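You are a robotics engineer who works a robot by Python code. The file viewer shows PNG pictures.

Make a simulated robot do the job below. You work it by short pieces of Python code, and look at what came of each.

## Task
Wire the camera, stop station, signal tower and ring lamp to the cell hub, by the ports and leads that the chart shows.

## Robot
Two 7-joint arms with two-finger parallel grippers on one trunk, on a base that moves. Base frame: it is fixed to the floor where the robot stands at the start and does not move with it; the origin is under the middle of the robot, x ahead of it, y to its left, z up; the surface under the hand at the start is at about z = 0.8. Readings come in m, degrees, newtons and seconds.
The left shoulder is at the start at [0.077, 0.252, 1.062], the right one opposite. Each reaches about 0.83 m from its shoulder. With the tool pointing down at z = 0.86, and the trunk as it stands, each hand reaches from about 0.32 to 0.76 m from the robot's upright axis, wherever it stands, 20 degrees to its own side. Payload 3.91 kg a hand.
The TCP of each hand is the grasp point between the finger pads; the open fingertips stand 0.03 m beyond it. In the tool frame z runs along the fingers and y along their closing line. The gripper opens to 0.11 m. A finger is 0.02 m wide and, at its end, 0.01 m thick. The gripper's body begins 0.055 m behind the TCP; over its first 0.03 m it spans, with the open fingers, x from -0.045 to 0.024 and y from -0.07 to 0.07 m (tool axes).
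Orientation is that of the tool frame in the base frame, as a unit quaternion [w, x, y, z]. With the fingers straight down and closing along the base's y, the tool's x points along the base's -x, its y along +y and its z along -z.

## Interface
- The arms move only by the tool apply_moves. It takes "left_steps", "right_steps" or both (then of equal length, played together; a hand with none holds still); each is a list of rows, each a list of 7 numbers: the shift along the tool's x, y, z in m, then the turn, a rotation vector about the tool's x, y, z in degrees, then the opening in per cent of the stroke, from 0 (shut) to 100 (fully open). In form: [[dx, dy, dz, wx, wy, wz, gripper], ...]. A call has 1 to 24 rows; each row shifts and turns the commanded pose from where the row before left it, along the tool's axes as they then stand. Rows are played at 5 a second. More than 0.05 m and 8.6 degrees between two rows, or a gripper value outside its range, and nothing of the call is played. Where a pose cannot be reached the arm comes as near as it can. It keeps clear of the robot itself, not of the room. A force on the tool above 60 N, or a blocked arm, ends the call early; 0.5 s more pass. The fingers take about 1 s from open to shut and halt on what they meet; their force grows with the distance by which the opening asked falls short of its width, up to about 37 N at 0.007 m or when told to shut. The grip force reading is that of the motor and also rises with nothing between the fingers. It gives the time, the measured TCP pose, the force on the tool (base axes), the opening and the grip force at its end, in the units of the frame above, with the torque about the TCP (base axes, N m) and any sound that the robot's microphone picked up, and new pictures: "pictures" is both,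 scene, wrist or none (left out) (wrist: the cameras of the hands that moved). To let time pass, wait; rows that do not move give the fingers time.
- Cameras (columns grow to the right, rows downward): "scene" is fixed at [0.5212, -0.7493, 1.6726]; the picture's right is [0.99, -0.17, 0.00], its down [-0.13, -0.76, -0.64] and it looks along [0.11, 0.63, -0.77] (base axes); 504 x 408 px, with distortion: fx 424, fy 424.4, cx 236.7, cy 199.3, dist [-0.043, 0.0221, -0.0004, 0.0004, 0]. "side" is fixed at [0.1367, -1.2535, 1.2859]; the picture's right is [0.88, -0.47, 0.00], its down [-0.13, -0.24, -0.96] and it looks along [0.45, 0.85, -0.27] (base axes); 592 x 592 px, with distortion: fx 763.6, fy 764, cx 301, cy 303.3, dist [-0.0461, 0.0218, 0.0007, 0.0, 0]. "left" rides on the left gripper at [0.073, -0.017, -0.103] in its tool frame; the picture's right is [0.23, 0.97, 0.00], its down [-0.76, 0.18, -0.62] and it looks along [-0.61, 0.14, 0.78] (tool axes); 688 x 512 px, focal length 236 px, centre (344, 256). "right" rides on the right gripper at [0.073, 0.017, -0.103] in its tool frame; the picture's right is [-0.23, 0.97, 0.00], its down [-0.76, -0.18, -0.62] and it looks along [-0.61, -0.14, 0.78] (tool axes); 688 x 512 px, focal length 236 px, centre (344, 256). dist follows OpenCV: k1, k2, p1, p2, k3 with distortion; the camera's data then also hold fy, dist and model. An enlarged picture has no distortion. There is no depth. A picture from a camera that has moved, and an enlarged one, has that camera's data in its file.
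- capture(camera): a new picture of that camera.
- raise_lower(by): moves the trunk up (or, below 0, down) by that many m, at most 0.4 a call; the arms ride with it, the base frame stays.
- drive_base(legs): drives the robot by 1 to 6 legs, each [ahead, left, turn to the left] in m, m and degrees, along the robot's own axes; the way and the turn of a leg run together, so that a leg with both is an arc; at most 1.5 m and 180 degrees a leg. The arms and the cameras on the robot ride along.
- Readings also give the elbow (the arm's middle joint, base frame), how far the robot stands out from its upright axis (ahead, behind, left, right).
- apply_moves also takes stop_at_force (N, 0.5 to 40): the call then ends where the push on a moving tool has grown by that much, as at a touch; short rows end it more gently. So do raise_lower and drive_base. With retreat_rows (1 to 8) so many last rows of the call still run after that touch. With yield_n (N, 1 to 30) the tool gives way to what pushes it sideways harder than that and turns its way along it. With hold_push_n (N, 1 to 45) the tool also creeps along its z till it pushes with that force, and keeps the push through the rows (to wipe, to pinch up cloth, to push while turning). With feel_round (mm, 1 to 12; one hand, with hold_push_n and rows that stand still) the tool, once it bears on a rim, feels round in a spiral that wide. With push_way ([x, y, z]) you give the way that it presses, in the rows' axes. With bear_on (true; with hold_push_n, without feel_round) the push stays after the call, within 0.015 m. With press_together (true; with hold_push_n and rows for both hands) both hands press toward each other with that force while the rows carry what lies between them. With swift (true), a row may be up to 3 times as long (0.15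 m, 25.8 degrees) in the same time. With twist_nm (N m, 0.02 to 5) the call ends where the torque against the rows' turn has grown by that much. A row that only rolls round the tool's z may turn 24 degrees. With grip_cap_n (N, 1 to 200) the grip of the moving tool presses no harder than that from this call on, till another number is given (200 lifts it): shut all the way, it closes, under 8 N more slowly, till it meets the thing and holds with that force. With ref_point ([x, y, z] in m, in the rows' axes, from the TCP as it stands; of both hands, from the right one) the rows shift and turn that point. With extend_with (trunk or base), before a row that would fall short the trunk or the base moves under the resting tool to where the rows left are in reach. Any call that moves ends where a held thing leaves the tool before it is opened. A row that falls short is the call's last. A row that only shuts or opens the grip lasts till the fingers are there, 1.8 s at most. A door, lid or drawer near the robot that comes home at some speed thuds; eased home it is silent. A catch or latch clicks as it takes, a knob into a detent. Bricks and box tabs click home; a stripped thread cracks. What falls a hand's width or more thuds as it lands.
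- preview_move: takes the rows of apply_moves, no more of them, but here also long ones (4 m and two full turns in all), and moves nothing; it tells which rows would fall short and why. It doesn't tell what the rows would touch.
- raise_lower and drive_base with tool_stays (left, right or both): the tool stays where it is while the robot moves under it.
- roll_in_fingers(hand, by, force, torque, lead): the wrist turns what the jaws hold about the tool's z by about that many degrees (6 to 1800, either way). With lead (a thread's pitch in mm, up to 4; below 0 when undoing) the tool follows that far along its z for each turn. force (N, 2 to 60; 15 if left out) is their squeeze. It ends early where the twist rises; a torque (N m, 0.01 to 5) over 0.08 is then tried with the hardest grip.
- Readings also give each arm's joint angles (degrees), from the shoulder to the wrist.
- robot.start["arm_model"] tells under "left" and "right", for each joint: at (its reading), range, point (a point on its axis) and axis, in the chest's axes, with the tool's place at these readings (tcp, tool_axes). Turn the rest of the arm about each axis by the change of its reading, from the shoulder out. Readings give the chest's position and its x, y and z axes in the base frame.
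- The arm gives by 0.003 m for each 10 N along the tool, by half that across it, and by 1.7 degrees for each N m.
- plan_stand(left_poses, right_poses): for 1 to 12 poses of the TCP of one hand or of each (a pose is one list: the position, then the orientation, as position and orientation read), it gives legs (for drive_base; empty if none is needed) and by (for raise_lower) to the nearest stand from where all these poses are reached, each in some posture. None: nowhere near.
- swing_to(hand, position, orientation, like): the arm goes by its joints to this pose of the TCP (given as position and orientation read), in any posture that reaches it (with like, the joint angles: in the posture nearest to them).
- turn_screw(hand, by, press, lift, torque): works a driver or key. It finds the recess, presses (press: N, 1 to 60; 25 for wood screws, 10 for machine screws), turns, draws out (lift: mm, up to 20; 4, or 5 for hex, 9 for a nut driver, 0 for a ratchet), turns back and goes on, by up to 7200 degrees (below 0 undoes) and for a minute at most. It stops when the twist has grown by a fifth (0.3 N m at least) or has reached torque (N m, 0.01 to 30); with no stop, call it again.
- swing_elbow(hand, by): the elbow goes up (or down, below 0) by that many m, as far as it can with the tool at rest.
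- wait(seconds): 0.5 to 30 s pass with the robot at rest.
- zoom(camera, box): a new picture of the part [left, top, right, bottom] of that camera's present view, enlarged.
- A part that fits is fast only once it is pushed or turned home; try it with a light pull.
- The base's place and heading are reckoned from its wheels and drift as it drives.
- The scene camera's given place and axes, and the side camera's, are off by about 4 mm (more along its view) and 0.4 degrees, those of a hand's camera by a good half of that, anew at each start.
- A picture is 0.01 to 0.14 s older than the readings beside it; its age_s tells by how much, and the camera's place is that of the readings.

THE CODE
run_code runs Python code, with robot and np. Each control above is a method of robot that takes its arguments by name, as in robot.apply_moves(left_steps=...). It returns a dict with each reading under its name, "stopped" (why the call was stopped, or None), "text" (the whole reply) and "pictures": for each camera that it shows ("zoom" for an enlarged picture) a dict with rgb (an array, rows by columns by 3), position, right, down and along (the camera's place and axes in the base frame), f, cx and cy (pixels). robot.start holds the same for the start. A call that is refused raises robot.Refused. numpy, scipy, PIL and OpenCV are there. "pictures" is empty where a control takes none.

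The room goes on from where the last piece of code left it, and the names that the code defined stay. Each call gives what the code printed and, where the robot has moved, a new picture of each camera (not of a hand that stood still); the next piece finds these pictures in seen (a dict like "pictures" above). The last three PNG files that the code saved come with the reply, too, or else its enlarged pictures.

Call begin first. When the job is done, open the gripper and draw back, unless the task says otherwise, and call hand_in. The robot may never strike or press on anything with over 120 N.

Request:
begin()

```text
The code runs in /workdir/runs/start0.
time: 0.0
left_position: [0.332, 0.1548, 1.1212]
left_orientation: [0.0, 0.0, 1.0, 0.001]
left_force: [-1.1, 0.0, -0.2]
left_wrist_torque: [-0.01, 0.01, 0.0]
left_width: 0.1102
left_gripper_force: 0.0
left_joint angles: [147.1, 38.5, -67.3, 120.7, 128.4, -109.9, 93.3]
left_elbow: [0.3271, 0.4385, 1.188]
right_position: [0.3983, -0.165, 1.0959]
right_orientation: [-0.001, 0.0, 1.0, 0.0]
right_force: [0.5, 0.1, 0.2]
right_wrist_torque: [-0.01, -0.01, 0.02]
right_width: 0.1099
right_gripper_force: 0.1
right_joint angles: [136.5, 37.6, -64.8, 113.5, -64.0, 115.2, -95.6]
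right_elbow: [0.3451, -0.4338, 1.1432]
trunk travel left (down, up): [-0.325, 0.189]
robot x, y, heading: [-0.0002, -0.0013, -0.1]
stands out: [0.449, 0.311, 0.51, 0.507]
chest position: [0.0595, 0.0015, 1.0732]
chest axes: [[0.8457, 0.0, -0.5337], [0.0, 1.0, 0.0], [0.5337, 0.0, 0.8457]]
at 0 s; pictures: scene, right, left, side
```

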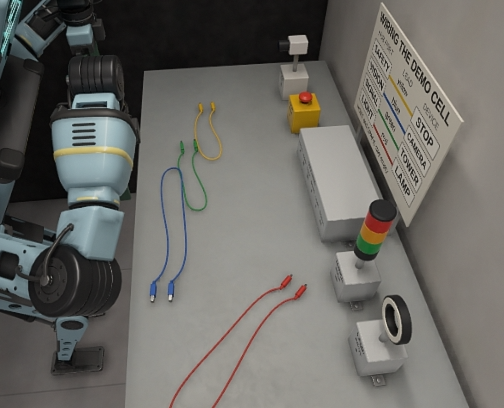

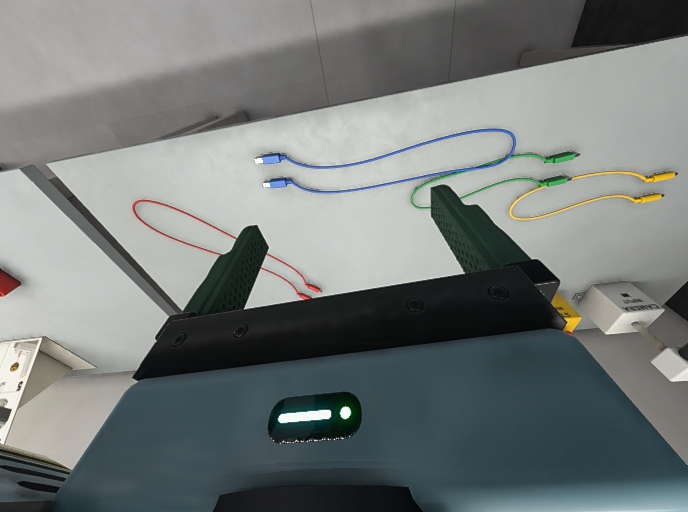

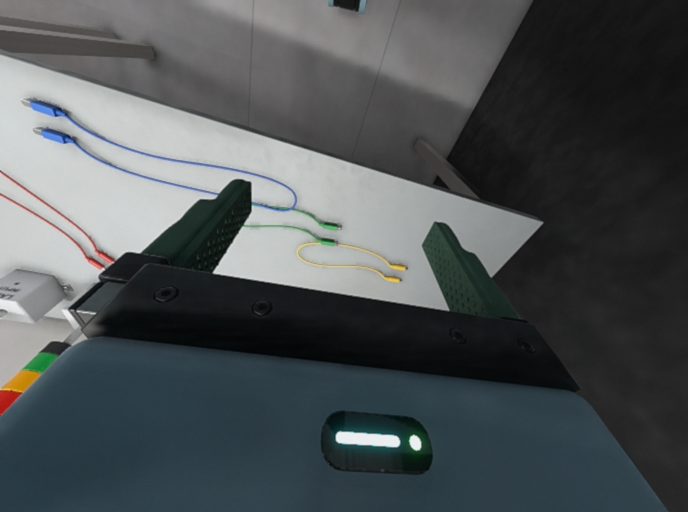

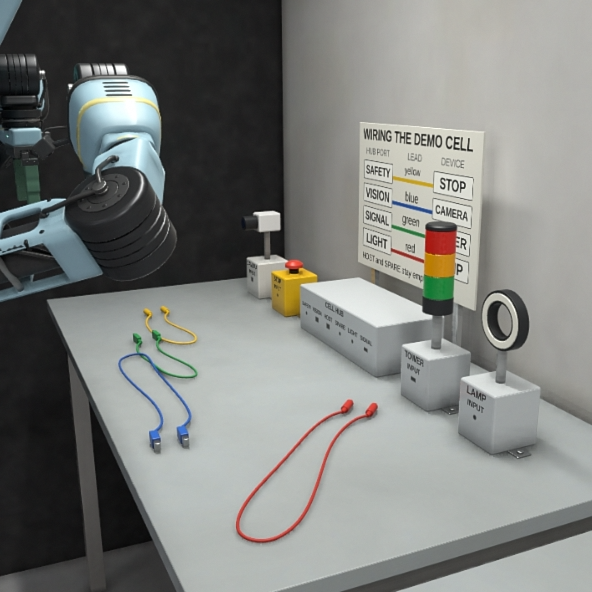

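```python
from PIL import Image
import cv2
def sv(p,name,scale=1):
    im=Image.fromarray(np.asarray(p['rgb']).astype(np.uint8))
    if scale!=1: im=im.resize((int(im.width*scale),int(im.height*scale)),Image.LANCZOS)
    im.save(name)
z=robot.zoom(camera='side',box=[345,110,505,300]); print(z['text']); print({k:v for k,v in z['pictures']['zoom'].items() if k!='rgb'}, z['pictures']['zoom']['rgb'].shape)
sv(z['pictures']['zoom'],'a.png')
z=robot.zoom(camera='side',box=[290,280,400,390]); sv(z['pictures']['zoom'],'b.png')
z=robot.zoom(camera='side',box=[230,230,330,330]); sv(z['pictures']['zoom'],'c.png')
print(robot.start.keys())
print(robot.start['arm_model'])
for k,p in robot.start['pictures'].items(): print(k,{a:b for a,b in p.items() if a!='rgb'})
```

```text
3.10 times; it has an f, cx and cy of its own
{'position': array([ 0.1367, -1.2535,  1.2859]), 'right': array([ 0.8838, -0.4679,  0.    ]), 'down': array([-0.1277, -0.2412, -0.962 ]), 'along': array([ 0.4501,  0.8502, -0.273 ]), 'f': 2364.1, 'cx': -90.0, 'cy': 602.0, 'age_s': 0.027} (592, 592, 3)
dict_keys(['stopped', 'text', 'time', 'left_position', 'left_orientation', 'left_force', 'left_wrist_torque', 'left_width', 'left_gripper_force', 'left_joint angles', 'left_elbow', 'right_position', 'right_orientation', 'right_force', 'right_wrist_torque', 'right_width', 'right_gripper_force', 'right_joint angles', 'right_elbow', 'trunk travel left (down, up)', 'robot x, y, heading', 'stands out', 'chest position', 'chest axes', 'pictures', 'arm_model'])
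{'left': {'at': [147.06, 38.49, -67.3, 120.71, 128.44, -109.92, 93.29], 'range': [[-66.0, 170.0], [-23.0, 147.0], [-147.0, 147.0], [2.0, 144.0], [-164.0, 164.0], [-115.0, 115.0], [-172.0, 172.0]], 'point': [[0.02, 0.182, 0.0], [0.02, 0.252, 0.0], [0.0625, 0.3141, 0.0656], [0.1613, 0.4375, 0.2394], [0.1498, 0.3502, 0.2924], [0.1023, 0.1541, 0.3466], [0.1316, 0.1541, 0.3]], 'axis': [[0.0, -1.0, 0.0], [-0.8392, 0.0, 0.5438], [-0.4257, -0.6223, -0.6569], [0.9048, -0.3021, -0.3001], [0.2274, 0.9387, -0.2593], [-0.8445, 0.0575, -0.5325], [-0.5334, -0.0002, 0.8459]], 'slides': [False, False, False, False, False, False, False], 'tcp': [0.2036, 0.1541, 0.1858], 'tool_axes': [[-0.8459, 0.0002, -0.5334], [0.0, 1.0, 0.0002], [0.5334, 0.0002, -0.8459]]}, 'right': {'at': [136.48, 37.56, -64.84, 113.46, -64.02, 115.16, -95.64], 'range': [[-66.0, 170.0], [-23.0, 147.0], [-147.0, 147.0], [2.0, 144.0], [-164.0, 164.0], [-115.0, 115.0], [-172.0, 172.0]], 'point': [[0.02, -0.182, 0.0], [0.02, -0.252, 0.0], [0.0745, -0.3129, 0.0574], [0.2038, -0.4334, 0.2121], [0.2048, -0.353, 0.2762], [0.1731, -0.1648, 0.3612], [0.2025, -0.1649, 0.3147]], 'axis': [[0.0, -1.0, 0.0], [0.7252, 0.0, -0.6886], [0.5458, -0.6097, 0.5748], [-0.8348, -0.337, 0.4353], [-0.1516, 0.9008, 0.4068], [-0.8414, 0.0984, -0.5314], [0.5339, -0.0003, -0.8455]], 'slides': [False, False, False, False, False, False, False], 'tcp': [0.2746, -0.1649, 0.2005], 'tool_axes': [[-0.8455, 0.0001, -0.5339], [0.0003, 1.0, -0.0002], [0.5339, -0.0003, -0.8455]]}}
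scene {'position': array([ 0.5212, -0.7493,  1.6726]), 'right': array([ 0.9858, -0.1681,  0.    ]), 'down': array([-0.1298, -0.7611, -0.6355]), 'along': array([ 0.1068,  0.6265, -0.7721]), 'f': 424.0, 'cx': 236.7, 'cy': 199.3, 'fy': 424.4, 'dist': array([-0.043 ,  0.0221, -0.0004,  0.0004,  0.    ]), 'model': 'radial', 'age_s': 0.022}
right {'position': array([ 0.3255, -0.1486,  1.1985]), 'right': array([ 2.270e-01,  9.739e-01, -2.000e-04]), 'down': array([ 0.761 , -0.1772,  0.6241]), 'along': array([ 0.6077, -0.1419, -0.7814]), 'f': 236.4, 'cx': 344.0, 'cy': 256.0, 'age_s': 0.02}
left {'position': array([0.2591, 0.137 , 1.2219]), 'right': array([-0.2278,  0.9737,  0.0011]), 'down': array([0.7614, 0.1773, 0.6235]), 'along': array([ 0.6069,  0.1428, -0.7818]), 'f': 236.4, 'cx': 344.0, 'cy': 256.0, 'age_s': 0.031}
side {'position': array([ 0.1367, -1.2535,  1.2859]), 'right': array([ 0.8838, -0.4679,  0.    ]), 'down': array([-0.1277, -0.2412, -0.962 ]), 'along': array([ 0.4501,  0.8502, -0.273 ]), 'f': 763.6, 'cx': 301.0, 'cy': 303.3, 'fy': 764.0, 'dist': array([-0.0461,  0.0218,  0.0007,  0.    ,  0.    ]), 'model': 'radial', 'age_s': 0.027}
at 0 s; pictures: a.png, b.png, c.png
```

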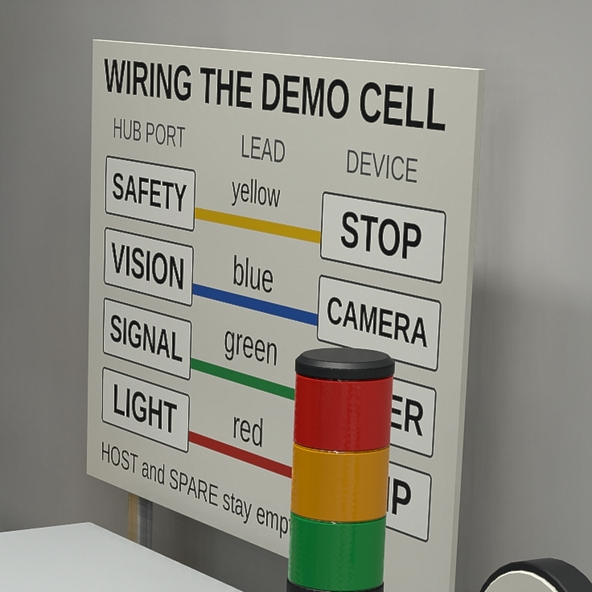

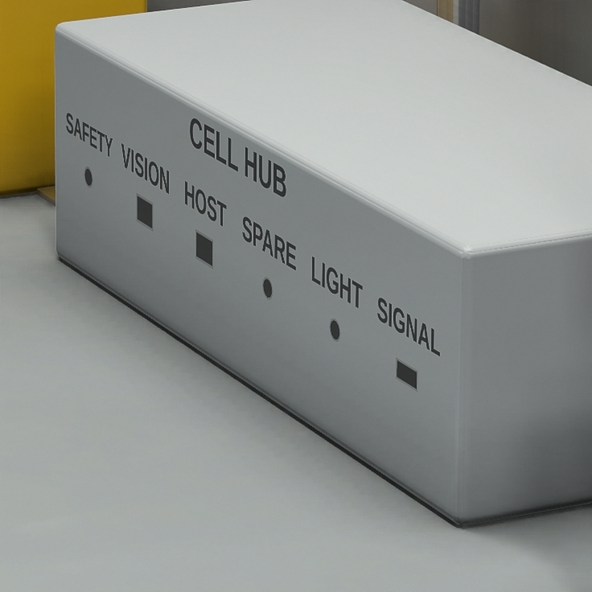

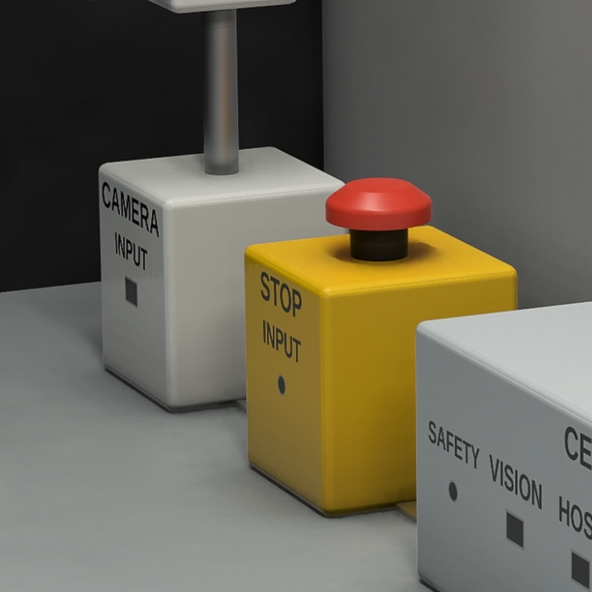

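```python
Z={}
def zm(cam,box,name=None):
    z=robot.zoom(camera=cam,box=[int(b) for b in box]); p=z['pictures']['zoom']
    if name: sv(p,name); Z[name]=p
    return p
zm('side',[120,405,210,465],'a.png')
zm('side',[115,295,195,365],'b.png')
zm('side',[325,385,395,435],'c.png')
```

```text
at 0 s; pictures: a.png, b.png, c.png
```

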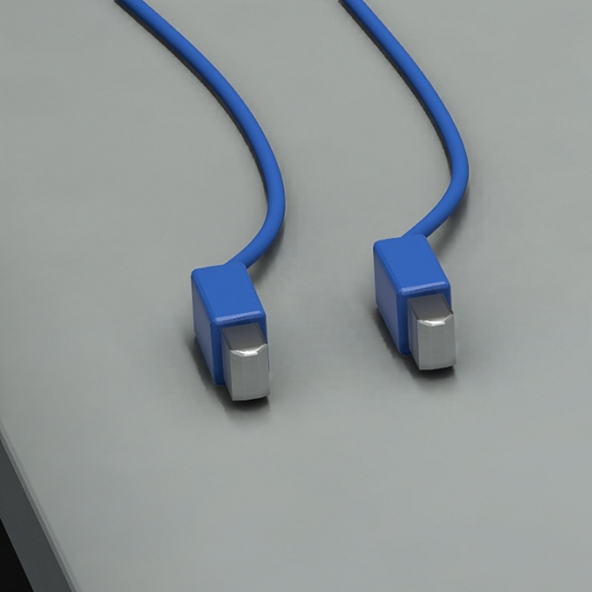

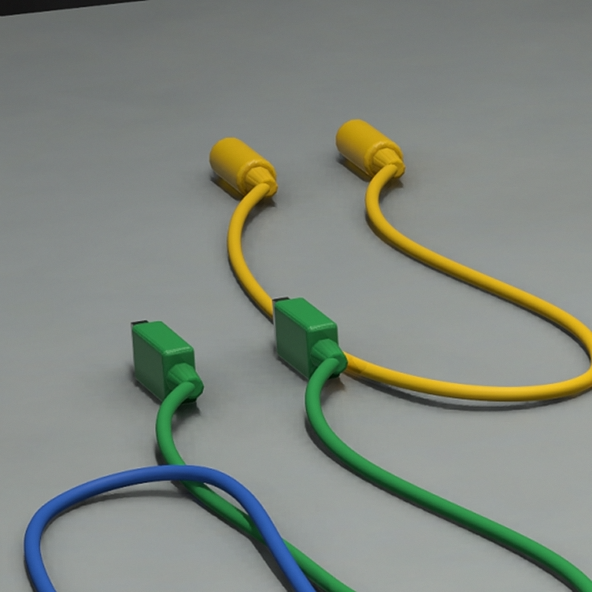

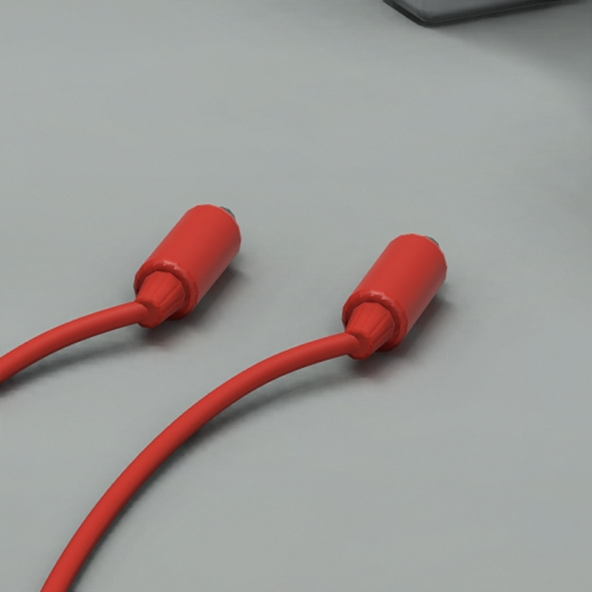

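```python
zm('side',[395,335,545,465],'d.png')
zm('scene',[165,90,235,170],'e.png')
zm('scene',[135,260,195,320],'f.png')
```

```text
at 0 s; pictures: d.png, e.png, f.png
```

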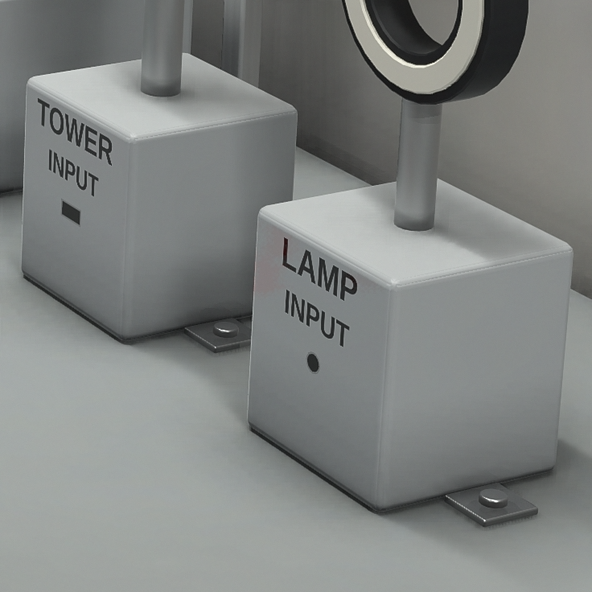

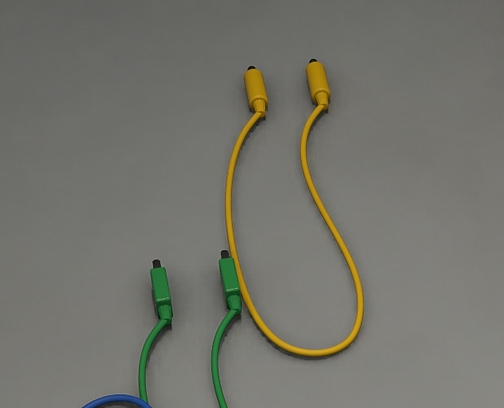

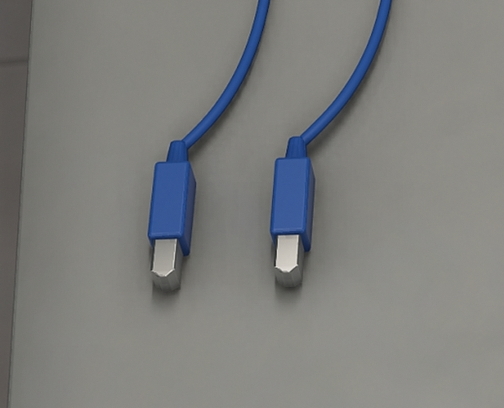

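```python
from scipy.spatial.transform import Rotation as Rot
np.set_printoptions(precision=4,suppress=True,linewidth=160)
def ray(p,u,v):
    fx=p['f']; fy=p.get('fy',fx)
    if p.get('dist') is not None and np.any(np.asarray(p['dist'])!=0):
        K=np.array([[fx,0,p['cx']],[0,fy,p['cy']],[0,0,1.]])
        x,y=cv2.undistortPoints(np.array([[[u,v]]],float),K,np.asarray(p['dist'],float))[0,0]
    else: x,y=(u-p['cx'])/fx,(v-p['cy'])/fy
    d=np.asarray(p['right'])*x+np.asarray(p['down'])*y+np.asarray(p['along'])
    return np.asarray(p['position'],float),d/np.linalg.norm(d)
def onz(p,u,v,z):
    o,d=ray(p,u,v); return o+d*(z-o[2])/d[2]
def onplane(p,u,v,P,n):
    o,d=ray(p,u,v); return o+d*((np.asarray(P)-o)@n)/(d@n)
def tri(*obs):
    A=np.zeros((3,3));b=np.zeros(3);rs=[]
    for p,u,v in obs:
        o,d=ray(p,u,v);M=np.eye(3)-np.outer(d,d);A+=M;b+=M@o;rs.append((o,M))
    X=np.linalg.solve(A,b)
    return X,[round(float(np.linalg.norm(M@(X-o))),4) for o,M in rs]
def proj(p,X):
    d=np.asarray(X)-p['position'];x=d@p['right']/(d@p['along']);y=d@p['down']/(d@p['along'])
    if p.get('dist') is not None:
        k1,k2,p1,p2,k3=p['dist'];r2=x*x+y*y;s=1+k1*r2+k2*r2*r2+k3*r2**3
        x,y=x*s+2*p1*x*y+p2*(r2+2*x*x),y*s+p1*(r2+2*y*y)+2*p2*x*y
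    return np.array([p['cx']+p['f']*x,p['cy']+p.get('fy',p['f'])*y])
S0=robot.start['pictures']
sc,sd=S0['scene'],S0['side']
print('table far-left corner',tri((sc,145,71),(sd,48,300)))
print('blue tip1',tri((Z['f.png'],166,280),(Z['a.png'],250,378)))
print('blue tip2',tri((Z['f.png'],289,276),(Z['a.png'],437,345)))
hub=zm('side',[290,280,400,390]); hs=zm('scene',[285,115,385,255],'a.png')
ds=zm('scene',[320,235,420,395],'b.png')
cs=zm('scene',[265,25,345,140],'c.png')
```

```text
table far-left corner (array([0.4215, 0.6059, 0.7923]), [0.0046, 0.0046])
blue tip1 (array([ 0.41  , -0.3037,  0.8033]), [0.0034, 0.0034])
blue tip2 (array([ 0.4499, -0.3095,  0.8043]), [0.0033, 0.0033])
at 0 s; pictures: a.png, b.png, c.png
```

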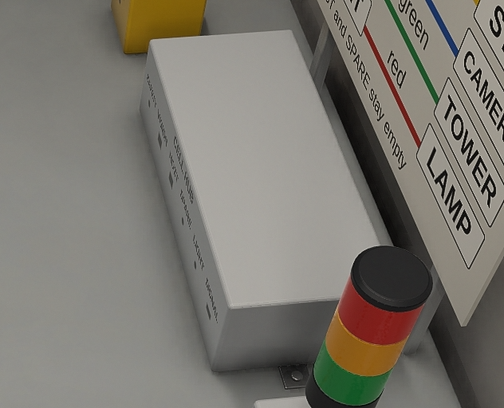

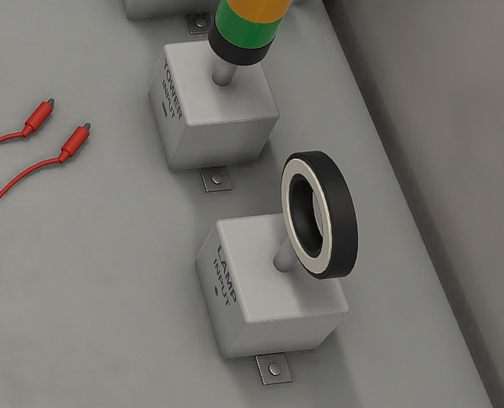

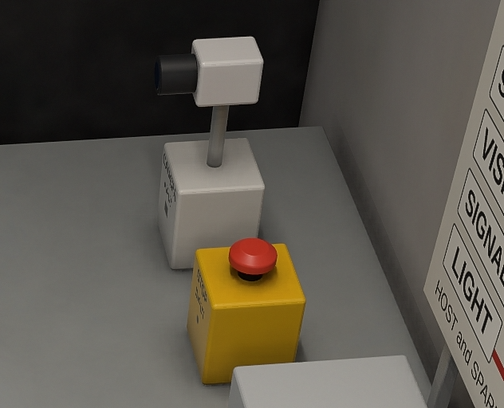

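```python
dside=Z['d.png']; cside=zm('side',[230,230,330,330])
print('hub top front near',tri((hs,229,307),(hub,466,251)))
print('hub bot front near',tri((hs,214,371),(hub,461,526)))
print('hub top front far',tri((hs,149,40),(hub,57,25)))
P0={}
for n,a,b in [('SAFETY',(149,104),(88,177)),('VISION',(159,141),(145,212)),('HOST',(171,180),(204,248)),('SPARE',(183,222),(267,288)),('LIGHT',(195,265),(335,329)),('SIGNAL',(208,312),(406,373))]:
    r=tri((hs,*a),(hub,*b));P0[n]=r[0];print(n,r)
for n,a,b in [('TOWER',(164,110),(71,212)),('LAMP',(216,290),(313,363))]:
    r=tri((ds,*a),(dside,*b));P0[n]=r[0];print(n,r)
for n,a,b in [('CAMERA',(166,209),(131,291)),('STOP',(198,320),(281,384))]:
    r=tri((cs,*a),(cside,*b));P0[n]=r[0];print(n,r)
print('tower tfn',tri((ds,186,122),(dside,131,139)),'tff',tri((ds,164,43),(dside,28,80)),'tbn',tri((ds,279,115),(dside,296,108)))
print('lamp tfn',tri((ds,245,320),(dside,392,286)),'tff',tri((ds,217,219),(dside,259,209)),'tbn',tri((ds,349,311),(dside,572,247)))
print('stop tfn',tri((cs,211,307),(cside,323,294)),'tff',tri((cs,195,250),(cside,246,246)),'tbn',tri((cs,305,300),(cside,517,270)))
print('cam tfn',tri((cs,177,193),(cside,167,205)),'tff',tri((cs,164,143),(cside,100,165)))
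print('red1',onz(sc,287,281,.805),'red2',onz(sc,301,291,.805))
print('yel',onz(sc,200,107,.805),onz(sc,213,106,.805))
print('grn',onz(sc,182,147,.808),onz(sc,195,145,.808))
print('blue',onz(sc,153,290,.808),onz(sc,171,289,.808))
print('table near edge', onz(sc,126,400,.8),onz(sc,143,75,.8))
print('wall', onz(sc,325,61,.8),onz(sc,470,405,.8))
print('chart',tri((sc,382,3),(sd,360,122)),tri((sc,464,121),(sd,486,131)))
print('tower top',tri((sc,383,209),(sd,441,226)),'lamp',tri((sc,395,319),(sd,504,319)),'cam',tri((sc,297,42),(sd,265,218)),'button',tri((sc,305,96),(sd,294,263)))
```

```text
hub top front near (array([ 0.8268, -0.2161,  0.8932]), [0.0043, 0.0043])
hub bot front near (array([ 0.8301, -0.2136,  0.7986]), [0.0038, 0.0038])
hub top front far (array([0.8475, 0.1004, 0.893 ]), [0.0046, 0.0046])
SAFETY (array([0.8444, 0.068 , 0.8408]), [0.004, 0.004])
VISION (array([0.8408, 0.0177, 0.841 ]), [0.0044, 0.0044])
HOST (array([ 0.838 , -0.0321,  0.8413]), [0.0039, 0.0039])
SPARE (array([ 0.8345, -0.0826,  0.8412]), [0.0036, 0.0036])
LIGHT (array([ 0.8314, -0.132 ,  0.8414]), [0.0041, 0.0041])
SIGNAL (array([ 0.8275, -0.1827,  0.8419]), [0.004, 0.004])
TOWER (array([ 0.8171, -0.338 ,  0.8421]), [0.0042, 0.0042])
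LAMP (array([ 0.808 , -0.4962,  0.8409]), [0.0044, 0.0044])
CAMERA (array([0.8657, 0.3845, 0.8401]), [0.0042, 0.0042])
STOP (array([0.8551, 0.2233, 0.8406]), [0.0037, 0.0037])
tower tfn (array([ 0.817 , -0.3735,  0.8849]), [0.0049, 0.0049]) tff (array([ 0.8228, -0.2968,  0.885 ]), [0.0045, 0.0045]) tbn (array([ 0.8935, -0.3809,  0.8871]), [0.0043, 0.0043])
lamp tfn (array([ 0.8064, -0.5344,  0.8851]), [0.0046, 0.0046]) tff (array([ 0.8124, -0.4573,  0.8855]), [0.0041, 0.0041]) tbn (array([ 0.8825, -0.5414,  0.8872]), [0.0043, 0.0043])
stop tfn (array([0.8531, 0.1857, 0.8843]), [0.0047, 0.0047]) tff (array([0.8579, 0.26  , 0.8862]), [0.0045, 0.0045]) tbn (array([0.9317, 0.1805, 0.8852]), [0.0045, 0.0045])
cam tfn (array([0.8633, 0.3445, 0.8846]), [0.005, 0.005]) tff (array([0.8696, 0.4228, 0.8849]), [0.0045, 0.0045])
red1 [ 0.7141 -0.3036  0.805 ] red2 [ 0.7392 -0.3336  0.805 ]
yel [0.5891 0.3557 0.805 ] [0.6312 0.3536 0.805 ]
grn [0.5155 0.1757 0.808 ] [0.5542 0.1777 0.808 ]
blue [ 0.4104 -0.2768  0.808 ] [ 0.4507 -0.281   0.808 ]
table near edge [ 0.3462 -0.5006  0.8   ] [0.4107 0.5752 0.8   ]
wall [1.0717 0.5516 0.8   ] [ 0.9989 -0.6231  0.8   ]
chart (array([1.0118, 0.1382, 1.216 ]), [0.0015, 0.0015]) (array([ 0.9865, -0.2804,  1.2183]), [0.0033, 0.0033])
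tower top (array([ 0.8579, -0.3385,  1.0828]), [0.0034, 0.0034]) lamp (array([ 0.8449, -0.5003,  0.9805]), [0.0044, 0.0044]) cam (array([0.9037, 0.3856, 0.9854]), [0.0032, 0.0032]) button (array([0.8923, 0.2167, 0.9107]), [0.0047, 0.0047])
at 0 s; pictures: 015_zoom.png
```

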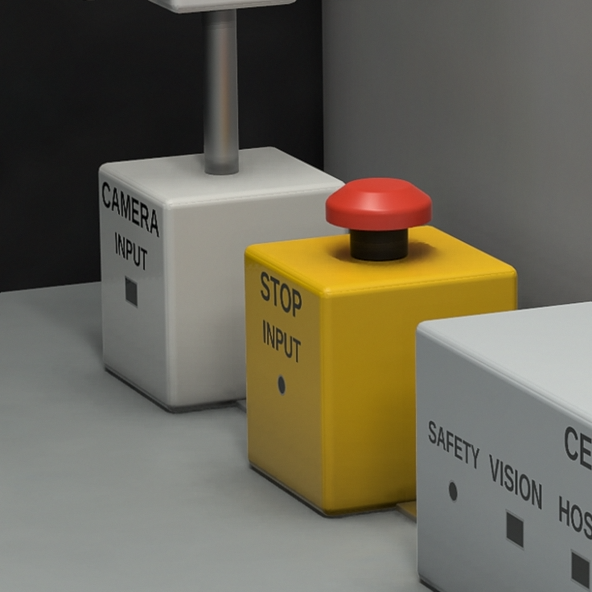

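```python
zm('right',[235,130,315,200],'a.png')
zm('right',[520,135,680,225],'b.png')
zm('side',[300,305,350,345],'c.png')
```

```text
at 0 s; pictures: a.png, b.png, c.png
```

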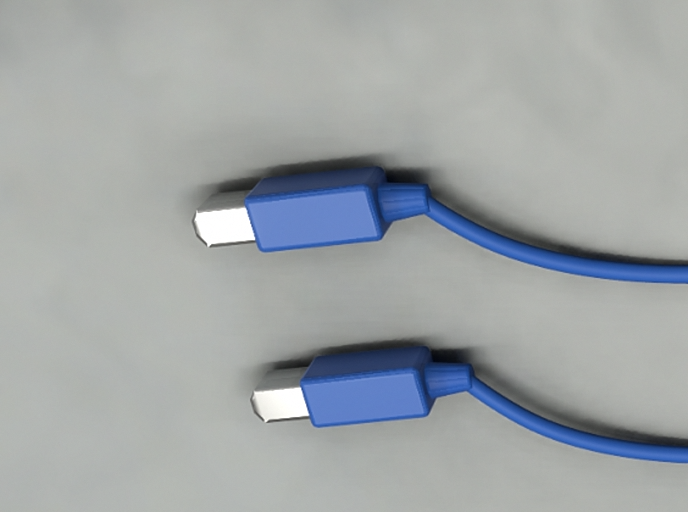

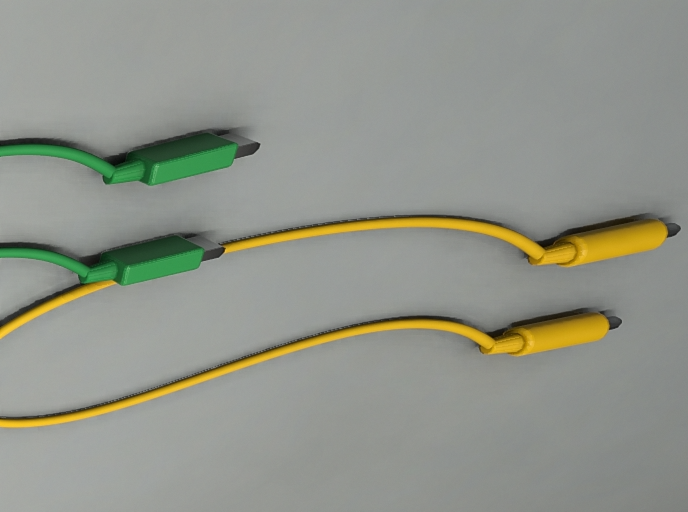

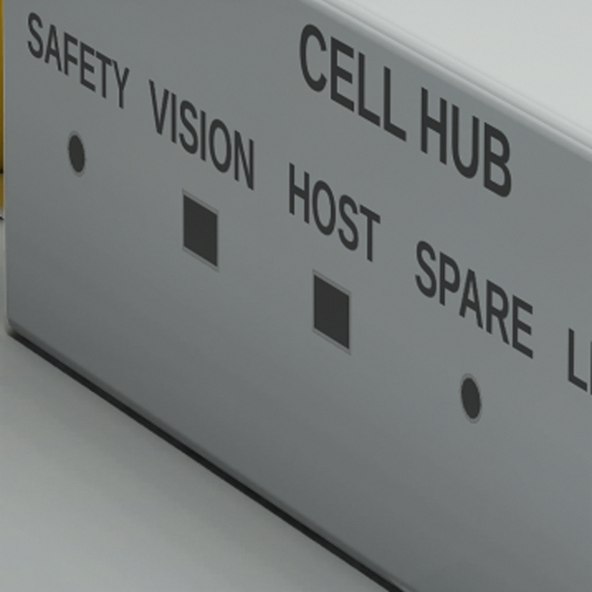

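```python
A=Z['a.png'];B=Z['b.png']
for nm,pts in [('blue top',[(248,200),(374,186),(383,238),(260,251)]),]:
    X=[onz(A,*q,0.815) for q in pts]; print(nm,[np.linalg.norm(X[i]-X[(i+1)%4]).round(4) for i in range(4)])
print('metal len',np.linalg.norm(onz(A,194,226,.81)-onz(A,252,222,.81)), 'w',np.linalg.norm(onz(A,230,209,.813)-onz(A,234,244,.813)))
ST={}
def upd(r):
    for k,v in r.items():
        if k not in('pictures','text'): ST[k]=v
    return r
upd(robot.start)
def q2R(q): return Rot.from_quat([q[1],q[2],q[3],q[0]]).as_matrix()
def R2q(R):
    q=Rot.from_matrix(R).as_quat(); return [float(q[3]),float(q[0]),float(q[1]),float(q[2])]
def pose(h): return np.array(ST[h+'_position'],float),q2R(ST[h+'_orientation'])
GR={'left':100.,'right':100.}
def Rz(d): return Rot.from_euler('z',d,degrees=True).as_matrix()
def Rax(a,d): a=np.asarray(a,float); return Rot.from_rotvec(a/np.linalg.norm(a)*np.radians(d)).as_matrix()
def Rg(yaw,tilt=0,roll=0):
    # fingers lean toward heading 'yaw' by tilt; roll about the heading
    a=np.array([1.,0,0]);t=np.radians(tilt)
    z=np.array([np.sin(t),0,-np.cos(t)]);x=np.array([-np.cos(t),0,-np.sin(t)]);y=np.cross(z,x)
    return Rz(yaw)@Rax(a,roll)@np.column_stack([x,y,z])
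def mkrows(p0,R0,wps,g,step=0.04,astep=8.0):
    rows=[]
    for w in wps:
        p1,R1=np.asarray(w[0],float),(w[1] if w[1] is not None else R0)
        gg=w[2] if len(w)>2 else g
        rv=Rot.from_matrix(R0.T@R1).as_rotvec()
        n=max(1,int(np.ceil(max(np.linalg.norm(p1-p0)/step,np.degrees(np.linalg.norm(rv))/astep))))
        Rc=R0
        for i in range(n):
            d=Rc.T@((p1-p0)/n); rows.append([*map(float,d),*map(float,np.degrees(rv/n)),float(gg)])
            Rc=Rc@Rot.from_rotvec(rv/n).as_matrix()
        p0,R0,g=p1,R1,gg
    return rows
def brief(h):
    p,R=pose(h)
    print(h,'p',p,'z',R[:,2].round(3),'y',R[:,1].round(3),'F',ST[h+'_force'],'T',ST[h+'_wrist_torque'],'w',ST[h+'_width'],'gf',ST[h+'_gripper_force'],'J',ST[h+'_joint angles'])
def extra(r):
    keys=('time','left_','right_','trunk travel','robot x','stands out','chest ')
    ls=[l for l in r['text'].split('\n') if l and not l.startswith(keys)]
    if ls: print('  >>',' | '.join(ls))
def path(h,wps,step=0.04,astep=8.0,quiet=False,**kw):
    p0,R0=pose(h); rows=mkrows(p0,R0,wps,GR[h],step,astep)
    for i in range(0,len(rows),24):
        r=upd(robot.apply_moves(**{h+'_steps':rows[i:i+24]},**kw)); extra(r)
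        GR[h]=rows[min(i+23,len(rows)-1)][6]
        if r['stopped']: print('STOPPED',r['stopped']); break
    if not quiet: brief(h)
    return r
def go(h,p,R=None,g=None,**kw):
    if g is not None: GR[h]=float(g)
    r=path(h,[(p,R)],**kw)
    e=np.linalg.norm(pose(h)[0]-p)
    if e>0.003: print('  pos err',round(e,4))
    return r
def grip(h,g,n=2,**kw):
    GR[h]=float(g); r=upd(robot.apply_moves(**{h+'_steps':[[0,0,0,0,0,0,float(g)]]*n},**kw)); extra(r); brief(h); return r
def prev(h,wps):
    p0,R0=pose(h); rows=mkrows(p0,R0,wps,GR[h],10,400)
    r=robot.preview_move(**{h+'_steps':rows}); print(r['text']); return r
YAW=-3.75
prev('right',[([0.62,-0.15,0.92],Rg(YAW,35))])
prev('right',[([0.80,-0.183,0.865],Rg(YAW,22))])
prev('right',[([0.78,-0.49,0.865],Rg(YAW,22))])
prev('left',[([0.83,0.385,0.865],Rg(YAW,22))])
prev('right',[([0.45,-0.28,0.83],Rg(-95,22))])
prev('left',[([0.59,0.35,0.83],Rg(90,22))])
```

```text
blue top [np.float64(0.0275), np.float64(0.0107), np.float64(0.0273), np.float64(0.0106)]
metal len 0.012833288724359588 w 0.007363872350297851
every row is in reach
right hand would fall short: row 1 (row 1: the arm is stretched; short by 0.02 m and 1.0 degrees; the last pose is in reach with the trunk moved by -0.1 m; with extend_with the robot looks for a place from which the rows are in reach)
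right hand would fall short: row 1 (row 1: joint 7 at its end (1 is at the shoulder); short by 0.075 m and 3.0 degrees; no clear posture reaches the last pose from here; it does with the base 0.1 m ahead and 0.0 to the left; with extend_with the robot looks for a place from which the rows are in reach)
left hand would fall short: row 1 (row 1: the arm is stretched; short by 0.067 m and 3.0 degrees; no clear posture reaches the last pose from here; it does with the base 0.1 m ahead and 0.0 to the left; with extend_with the robot looks for a place from which the rows are in reach)
every row is in reach
every row is in reach
at 0 s; pictures: scene, side
```

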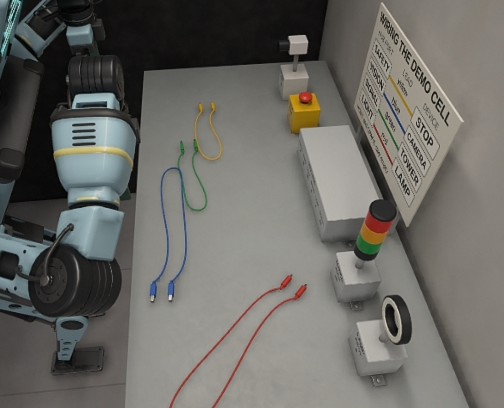

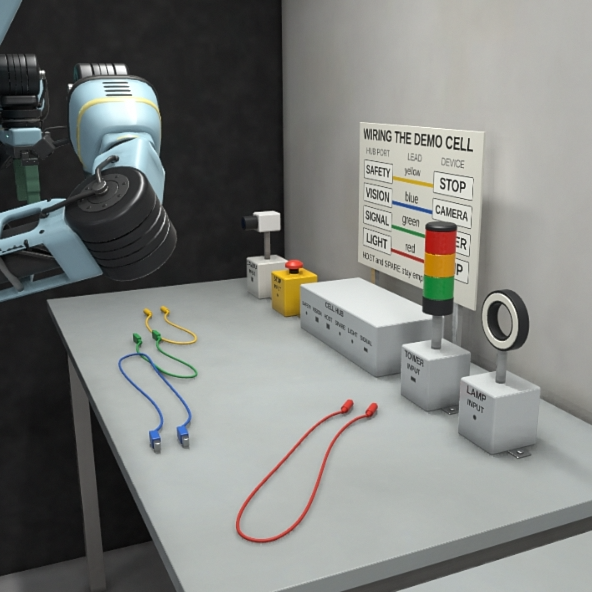

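```python
print('wheel',onz(sc,78,360,0.05))
r=go('right',np.array([0.62,-0.15,0.96]),Rg(YAW,30))
print(r['text'])
```

```text
wheel [ 0.016  -0.1124  0.05  ]
  >> right joints allow a turn about the tool's z of: [310.0, -60.0]
right p [ 0.6204 -0.1503  0.9616] z [ 0.501 -0.031 -0.865] y [0.062 0.998 0.   ] F [-1.8, -0.5, 0.2] T [0.0, -0.01, 0.02] w 0.1099 gf 0.0 J [128.9, 33.2, -88.7, 97.8, -111.8, 83.1, -110.8]
time: 2.0
left_position: [0.3317, 0.1547, 1.1213]
left_orientation: [0.0, 0.0, 1.0, 0.001]
left_force: [0.7, -0.3, 0.1]
left_wrist_torque: [0.01, -0.01, 0.01]
left_width: 0.1102
left_gripper_force: 0.0
left_joint angles: [146.7, 38.6, -67.5, 121.0, 128.1, -109.7, 93.3]
left_elbow: [0.323, 0.4405, 1.1902]
right_position: [0.6204, -0.1503, 0.9616]
right_orientation: [0.26, 0.03, 0.965, -0.008]
right_force: [-1.8, -0.5, 0.2]
right_wrist_torque: [0.0, -0.01, 0.02]
right_width: 0.1099
right_gripper_force: 0.0
right_joint angles: [128.9, 33.2, -88.7, 97.8, -111.8, 83.1, -110.8]
right_elbow: [0.3694, -0.4111, 1.1002]
right joints allow a turn about the tool's z of: [310.0, -60.0]
trunk travel left (down, up): [-0.325, 0.189]
robot x, y, heading: [-0.0002, -0.0013, -0.1]
stands out: [0.648, 0.311, 0.511, 0.474]
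chest position: [0.0595, 0.0004, 1.0761]
chest axes: [[0.8473, 0.0, -0.531], [0.0, 1.0, 0.0], [0.531, 0.0, 0.8473]]
at 2 s; pictures: scene, right, side
```

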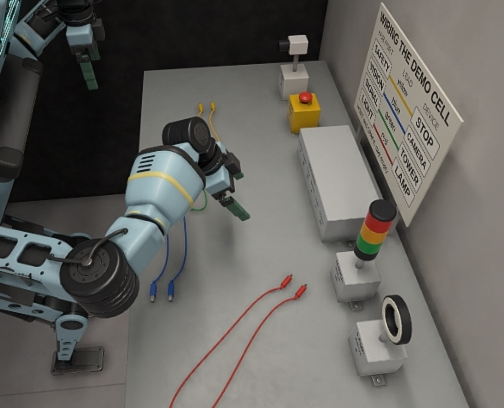

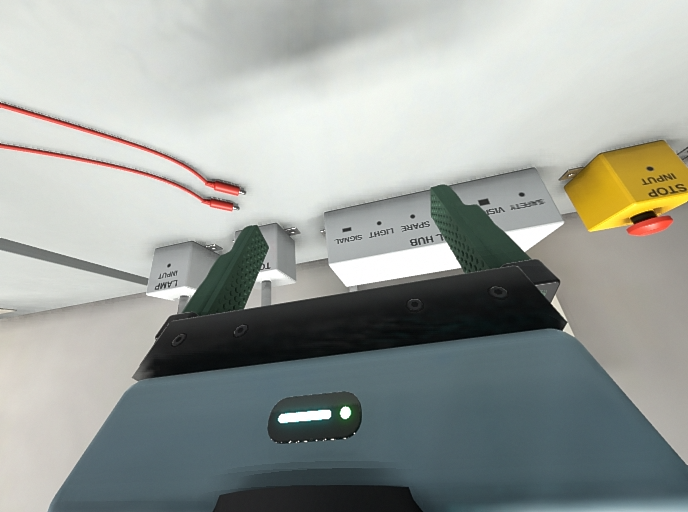

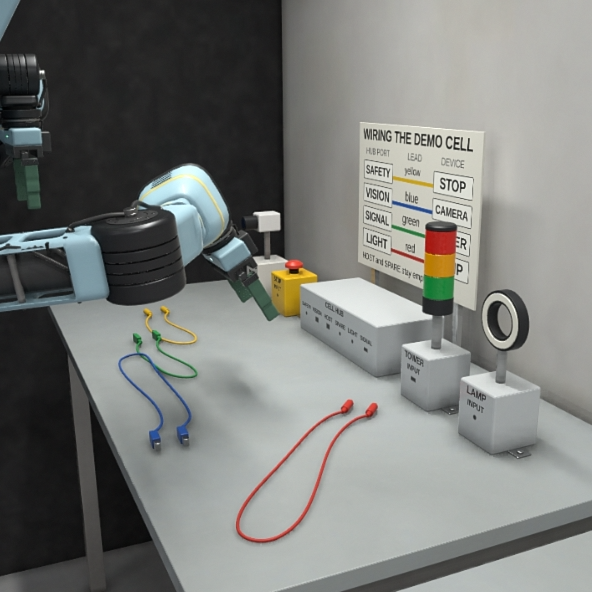

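```python
r=go('right',np.array([0.73,-0.16,0.89]),Rg(YAW,30))
def cam(h): return robot.capture(camera=h)['pictures'][h]
def zat(c,X,half,name=None,p=None,flip=False):
    p=p or cam(c); u,v=proj(p,X); H,W=p['rgb'].shape[:2]
    hw=half*W/H
    l=int(round(np.clip(u-hw,0,W-2*hw)));t=int(round(np.clip(v-half,0,H-2*half)))
    z=zm(c,[l,t,l+int(round(2*hw)),t+int(round(2*half))])
    if flip: z=flipped(z)
    if name: sv(z,name); Z[name]=z
    return z
def flipped(z):
    z=dict(z);H,W=z['rgb'].shape[:2]
    z['rgb']=np.ascontiguousarray(z['rgb'][::-1,::-1]);z['right']=-np.asarray(z['right']);z['down']=-np.asarray(z['down']);z['cx']=W-1-z['cx'];z['cy']=H-1-z['cy'];return z
a=zat('right',(P0['SIGNAL']+P0['LIGHT'])/2,43,'a.png',flip=True)
b=zat('right',(P0['HOST']+P0['VISION'])/2,60,'b.png',flip=True)
print({k:v for k,v in a.items() if k!='rgb'})
```

```text
>> right joints allow a turn about the tool's z of: [320.0, -40.0]
right p [ 0.7309 -0.1602  0.8886] z [ 0.498 -0.033 -0.867] y [ 0.064  0.998 -0.001] F [-0.1, 0.2, 0.4] T [-0.03, -0.01, 0.03] w 0.1099 gf 0.0 J [121.2, 21.8, -90.5, 66.3, -113.8, 69.6, -127.3]
{'position': array([ 0.6176, -0.1353,  0.9414]), 'right': array([-0.2602, -0.9591, -0.1112]), 'down': array([-0.3386,  0.1985, -0.9197]), 'along': array([ 0.9043, -0.2017, -0.3764]), 'f': 1402.0, 'cx': 479.4, 'cy': 160.10000000000002, 'age_s': 0.049}
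at 3 s; pictures: scene, right, side, a.png, b.png
```

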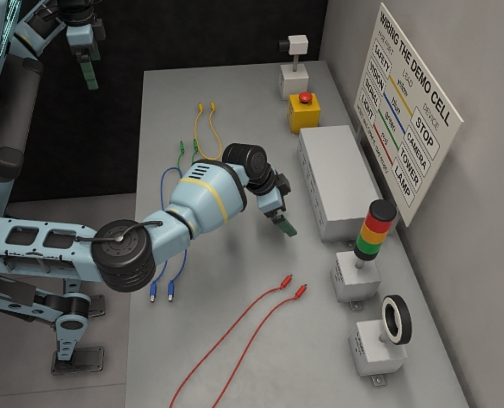

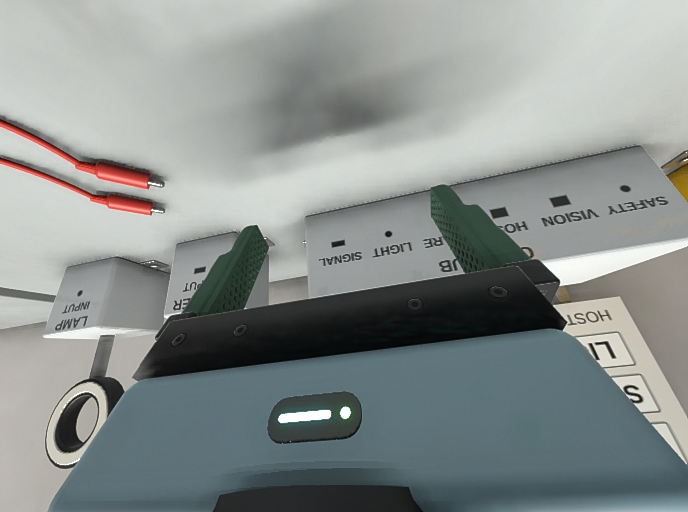

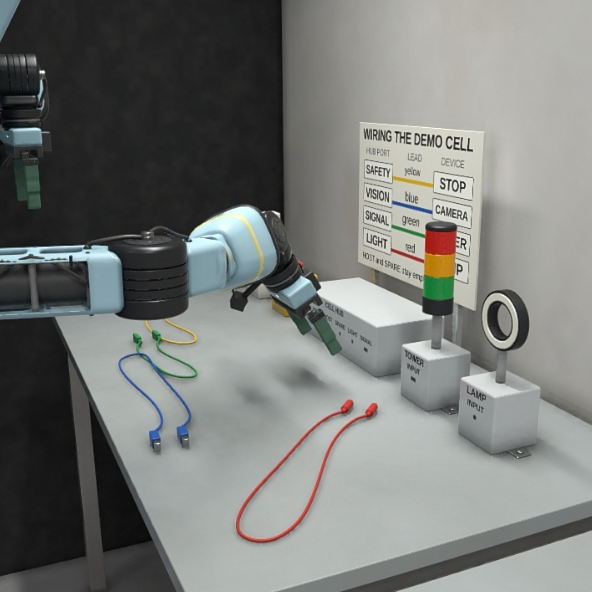

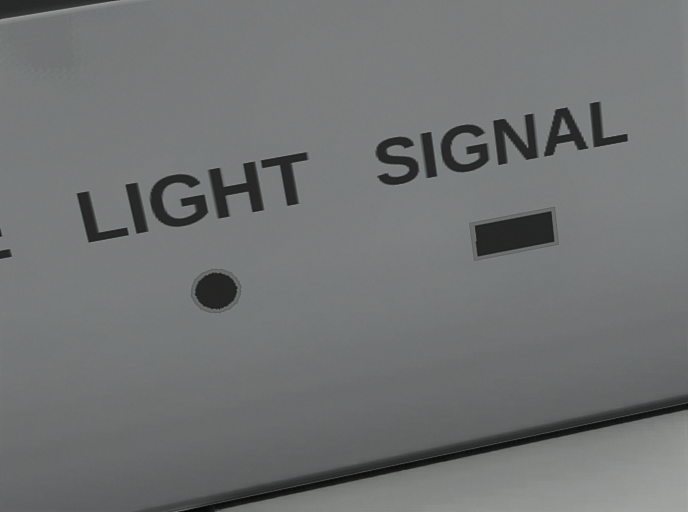

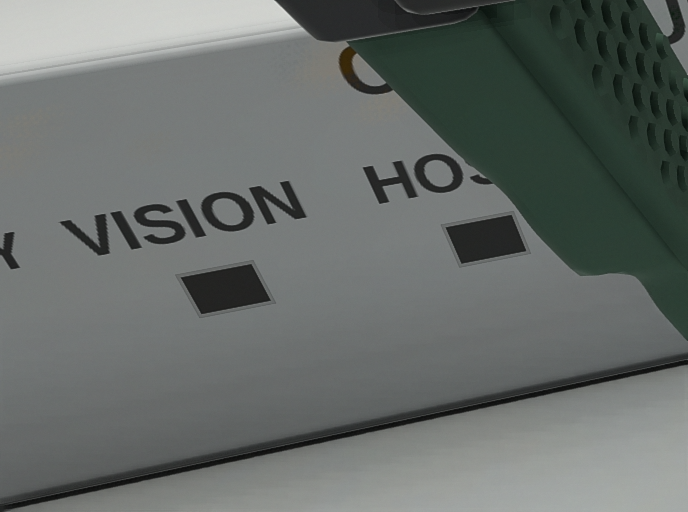

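```python
N=Rz(YAW)@np.array([1.,0,0]); Lft=Rz(YAW)@np.array([0,1.,0]); UP=np.array([0,0,1.])
def face(p,u,v): return onplane(p,u,v,P0['LIGHT'],N)
def dims(p,pts):
    X=[face(p,*q) for q in pts]; print(np.mean(X,0),[np.linalg.norm(X[i]-X[(i+1)%len(X)]).round(4) for i in range(len(X))])
dims(a,[(474,226),(552,212),(555,242),(477,256)])
dims(b,[(182,277),(252,264),(270,300),(202,314)])
dims(a,[(195,293),(237,288)]);dims(a,[(215,272),(217,310)])
print(face(a,400,455))
c=zat('right',np.array([0.727,-0.318,0.805]),43,'a.png',flip=True)
```

```text
[ 0.8278 -0.1867  0.8392] [np.float64(0.0136), np.float64(0.0057), np.float64(0.0137), np.float64(0.0056)]
[0.8411 0.016  0.8387] [np.float64(0.0131), np.float64(0.009), np.float64(0.0131), np.float64(0.0092)]
[ 0.8311 -0.136   0.8392] [np.float64(0.0069), np.float64(0.0069)]
[ 0.8311 -0.136   0.8391] [np.float64(0.007), np.float64(0.007)]
[ 0.8295 -0.1617  0.8006]
at 3 s; pictures: a.png
```

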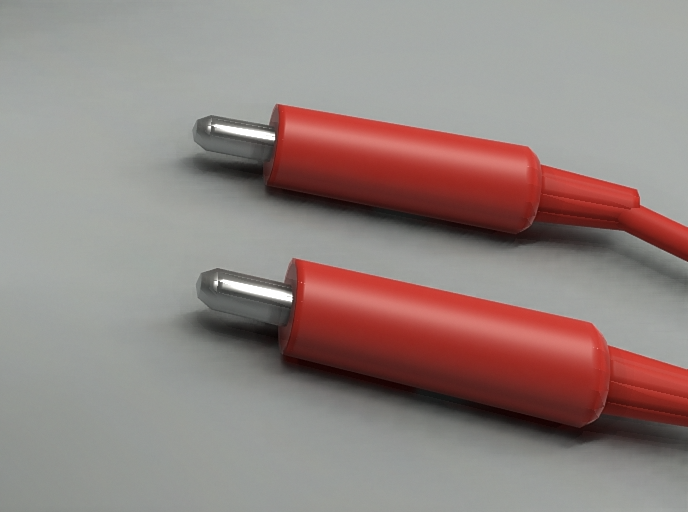

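```python
r=go('right',np.array([0.48,-0.22,1.02]),Rg(0,15))
def P7(p,R): return [*map(float,p),*R2q(R)]
Ri=Rg(YAW,22)
def ins(n): return P0[n]-0.022*N+0.024*UP
r=robot.plan_stand(left_poses=[P7(ins(n),Ri) for n in ['CAMERA','STOP','SAFETY','VISION']],right_poses=[P7(ins(n),Ri) for n in ['VISION','LIGHT','SIGNAL','TOWER','LAMP']])
print(r['text'])
```

```text
>> right joints allow a turn about the tool's z of: [280.0, -60.0]
right p [ 0.4792 -0.2196  1.0195] z [ 0.262 -0.003 -0.965] y [ 0.004  1.    -0.001] F [-0.1, -1.6, 0.6] T [0.0, -0.02, -0.02] w 0.1099 gf 0.1 J [135.1, 50.4, -80.1, 118.4, -87.3, 98.0, -111.8]
legs: [[0.225, 0.0, 0.0]]
by: 0.0
at 5 s; pictures: scene, right, side
```

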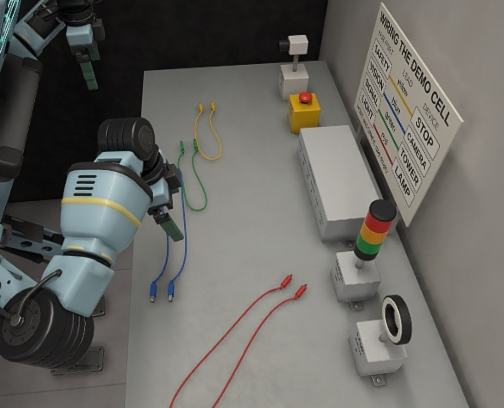

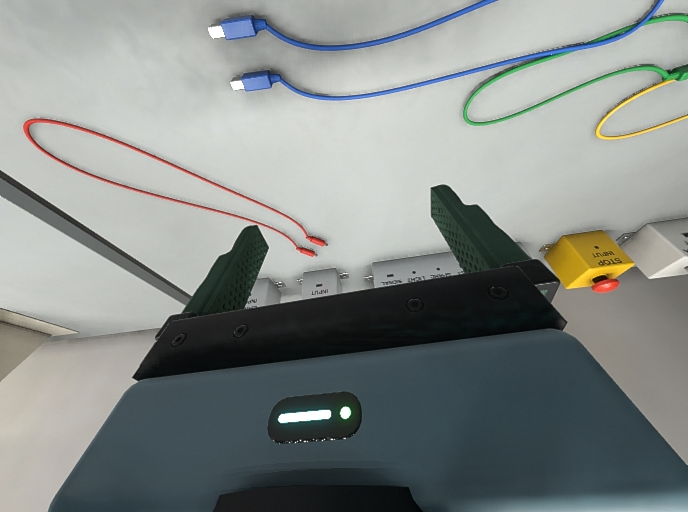

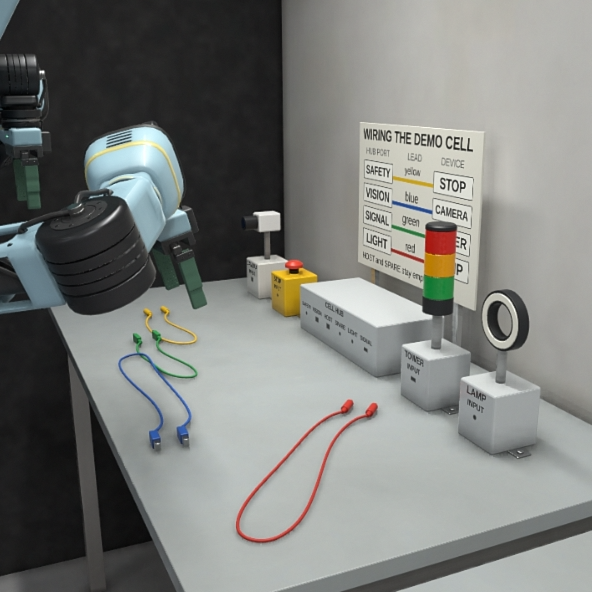

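```python
prev('right',[([0.45,-0.28,0.93],Rg(-95,0)),([0.45,-0.28,0.835],Rg(-95,0)),([0.45,-0.28,0.84],Rg(-95,0,45))])
prev('right',[([0.45,-0.28,0.93],Rg(-95,0)),([0.45,-0.28,0.835],Rg(-95,0)),([0.45,-0.28,0.84],Rg(-95,0,-45))])
r=go('right',np.array([0.45,-0.28,0.92]),Rg(-95,0),g=40)
a=zat('right',np.array([0.43,-0.285,0.81]),60,'a.png',flip=True)
```

```text
every row is in reach
every row is in reach
  >> right joints allow a turn about the tool's z of: [200.0, -140.0]
right p [ 0.4487 -0.2789  0.9198] z [-0.005  0.009 -1.   ] y [ 0.996 -0.089 -0.006] F [-0.6, 0.2, -0.4] T [0.05, 0.0, 0.02] w 0.0441 gf 0.1 J [127.3, 60.4, -87.3, 119.0, -84.0, 94.7, -26.0]
at 8 s; pictures: scene, right, side, a.png
```

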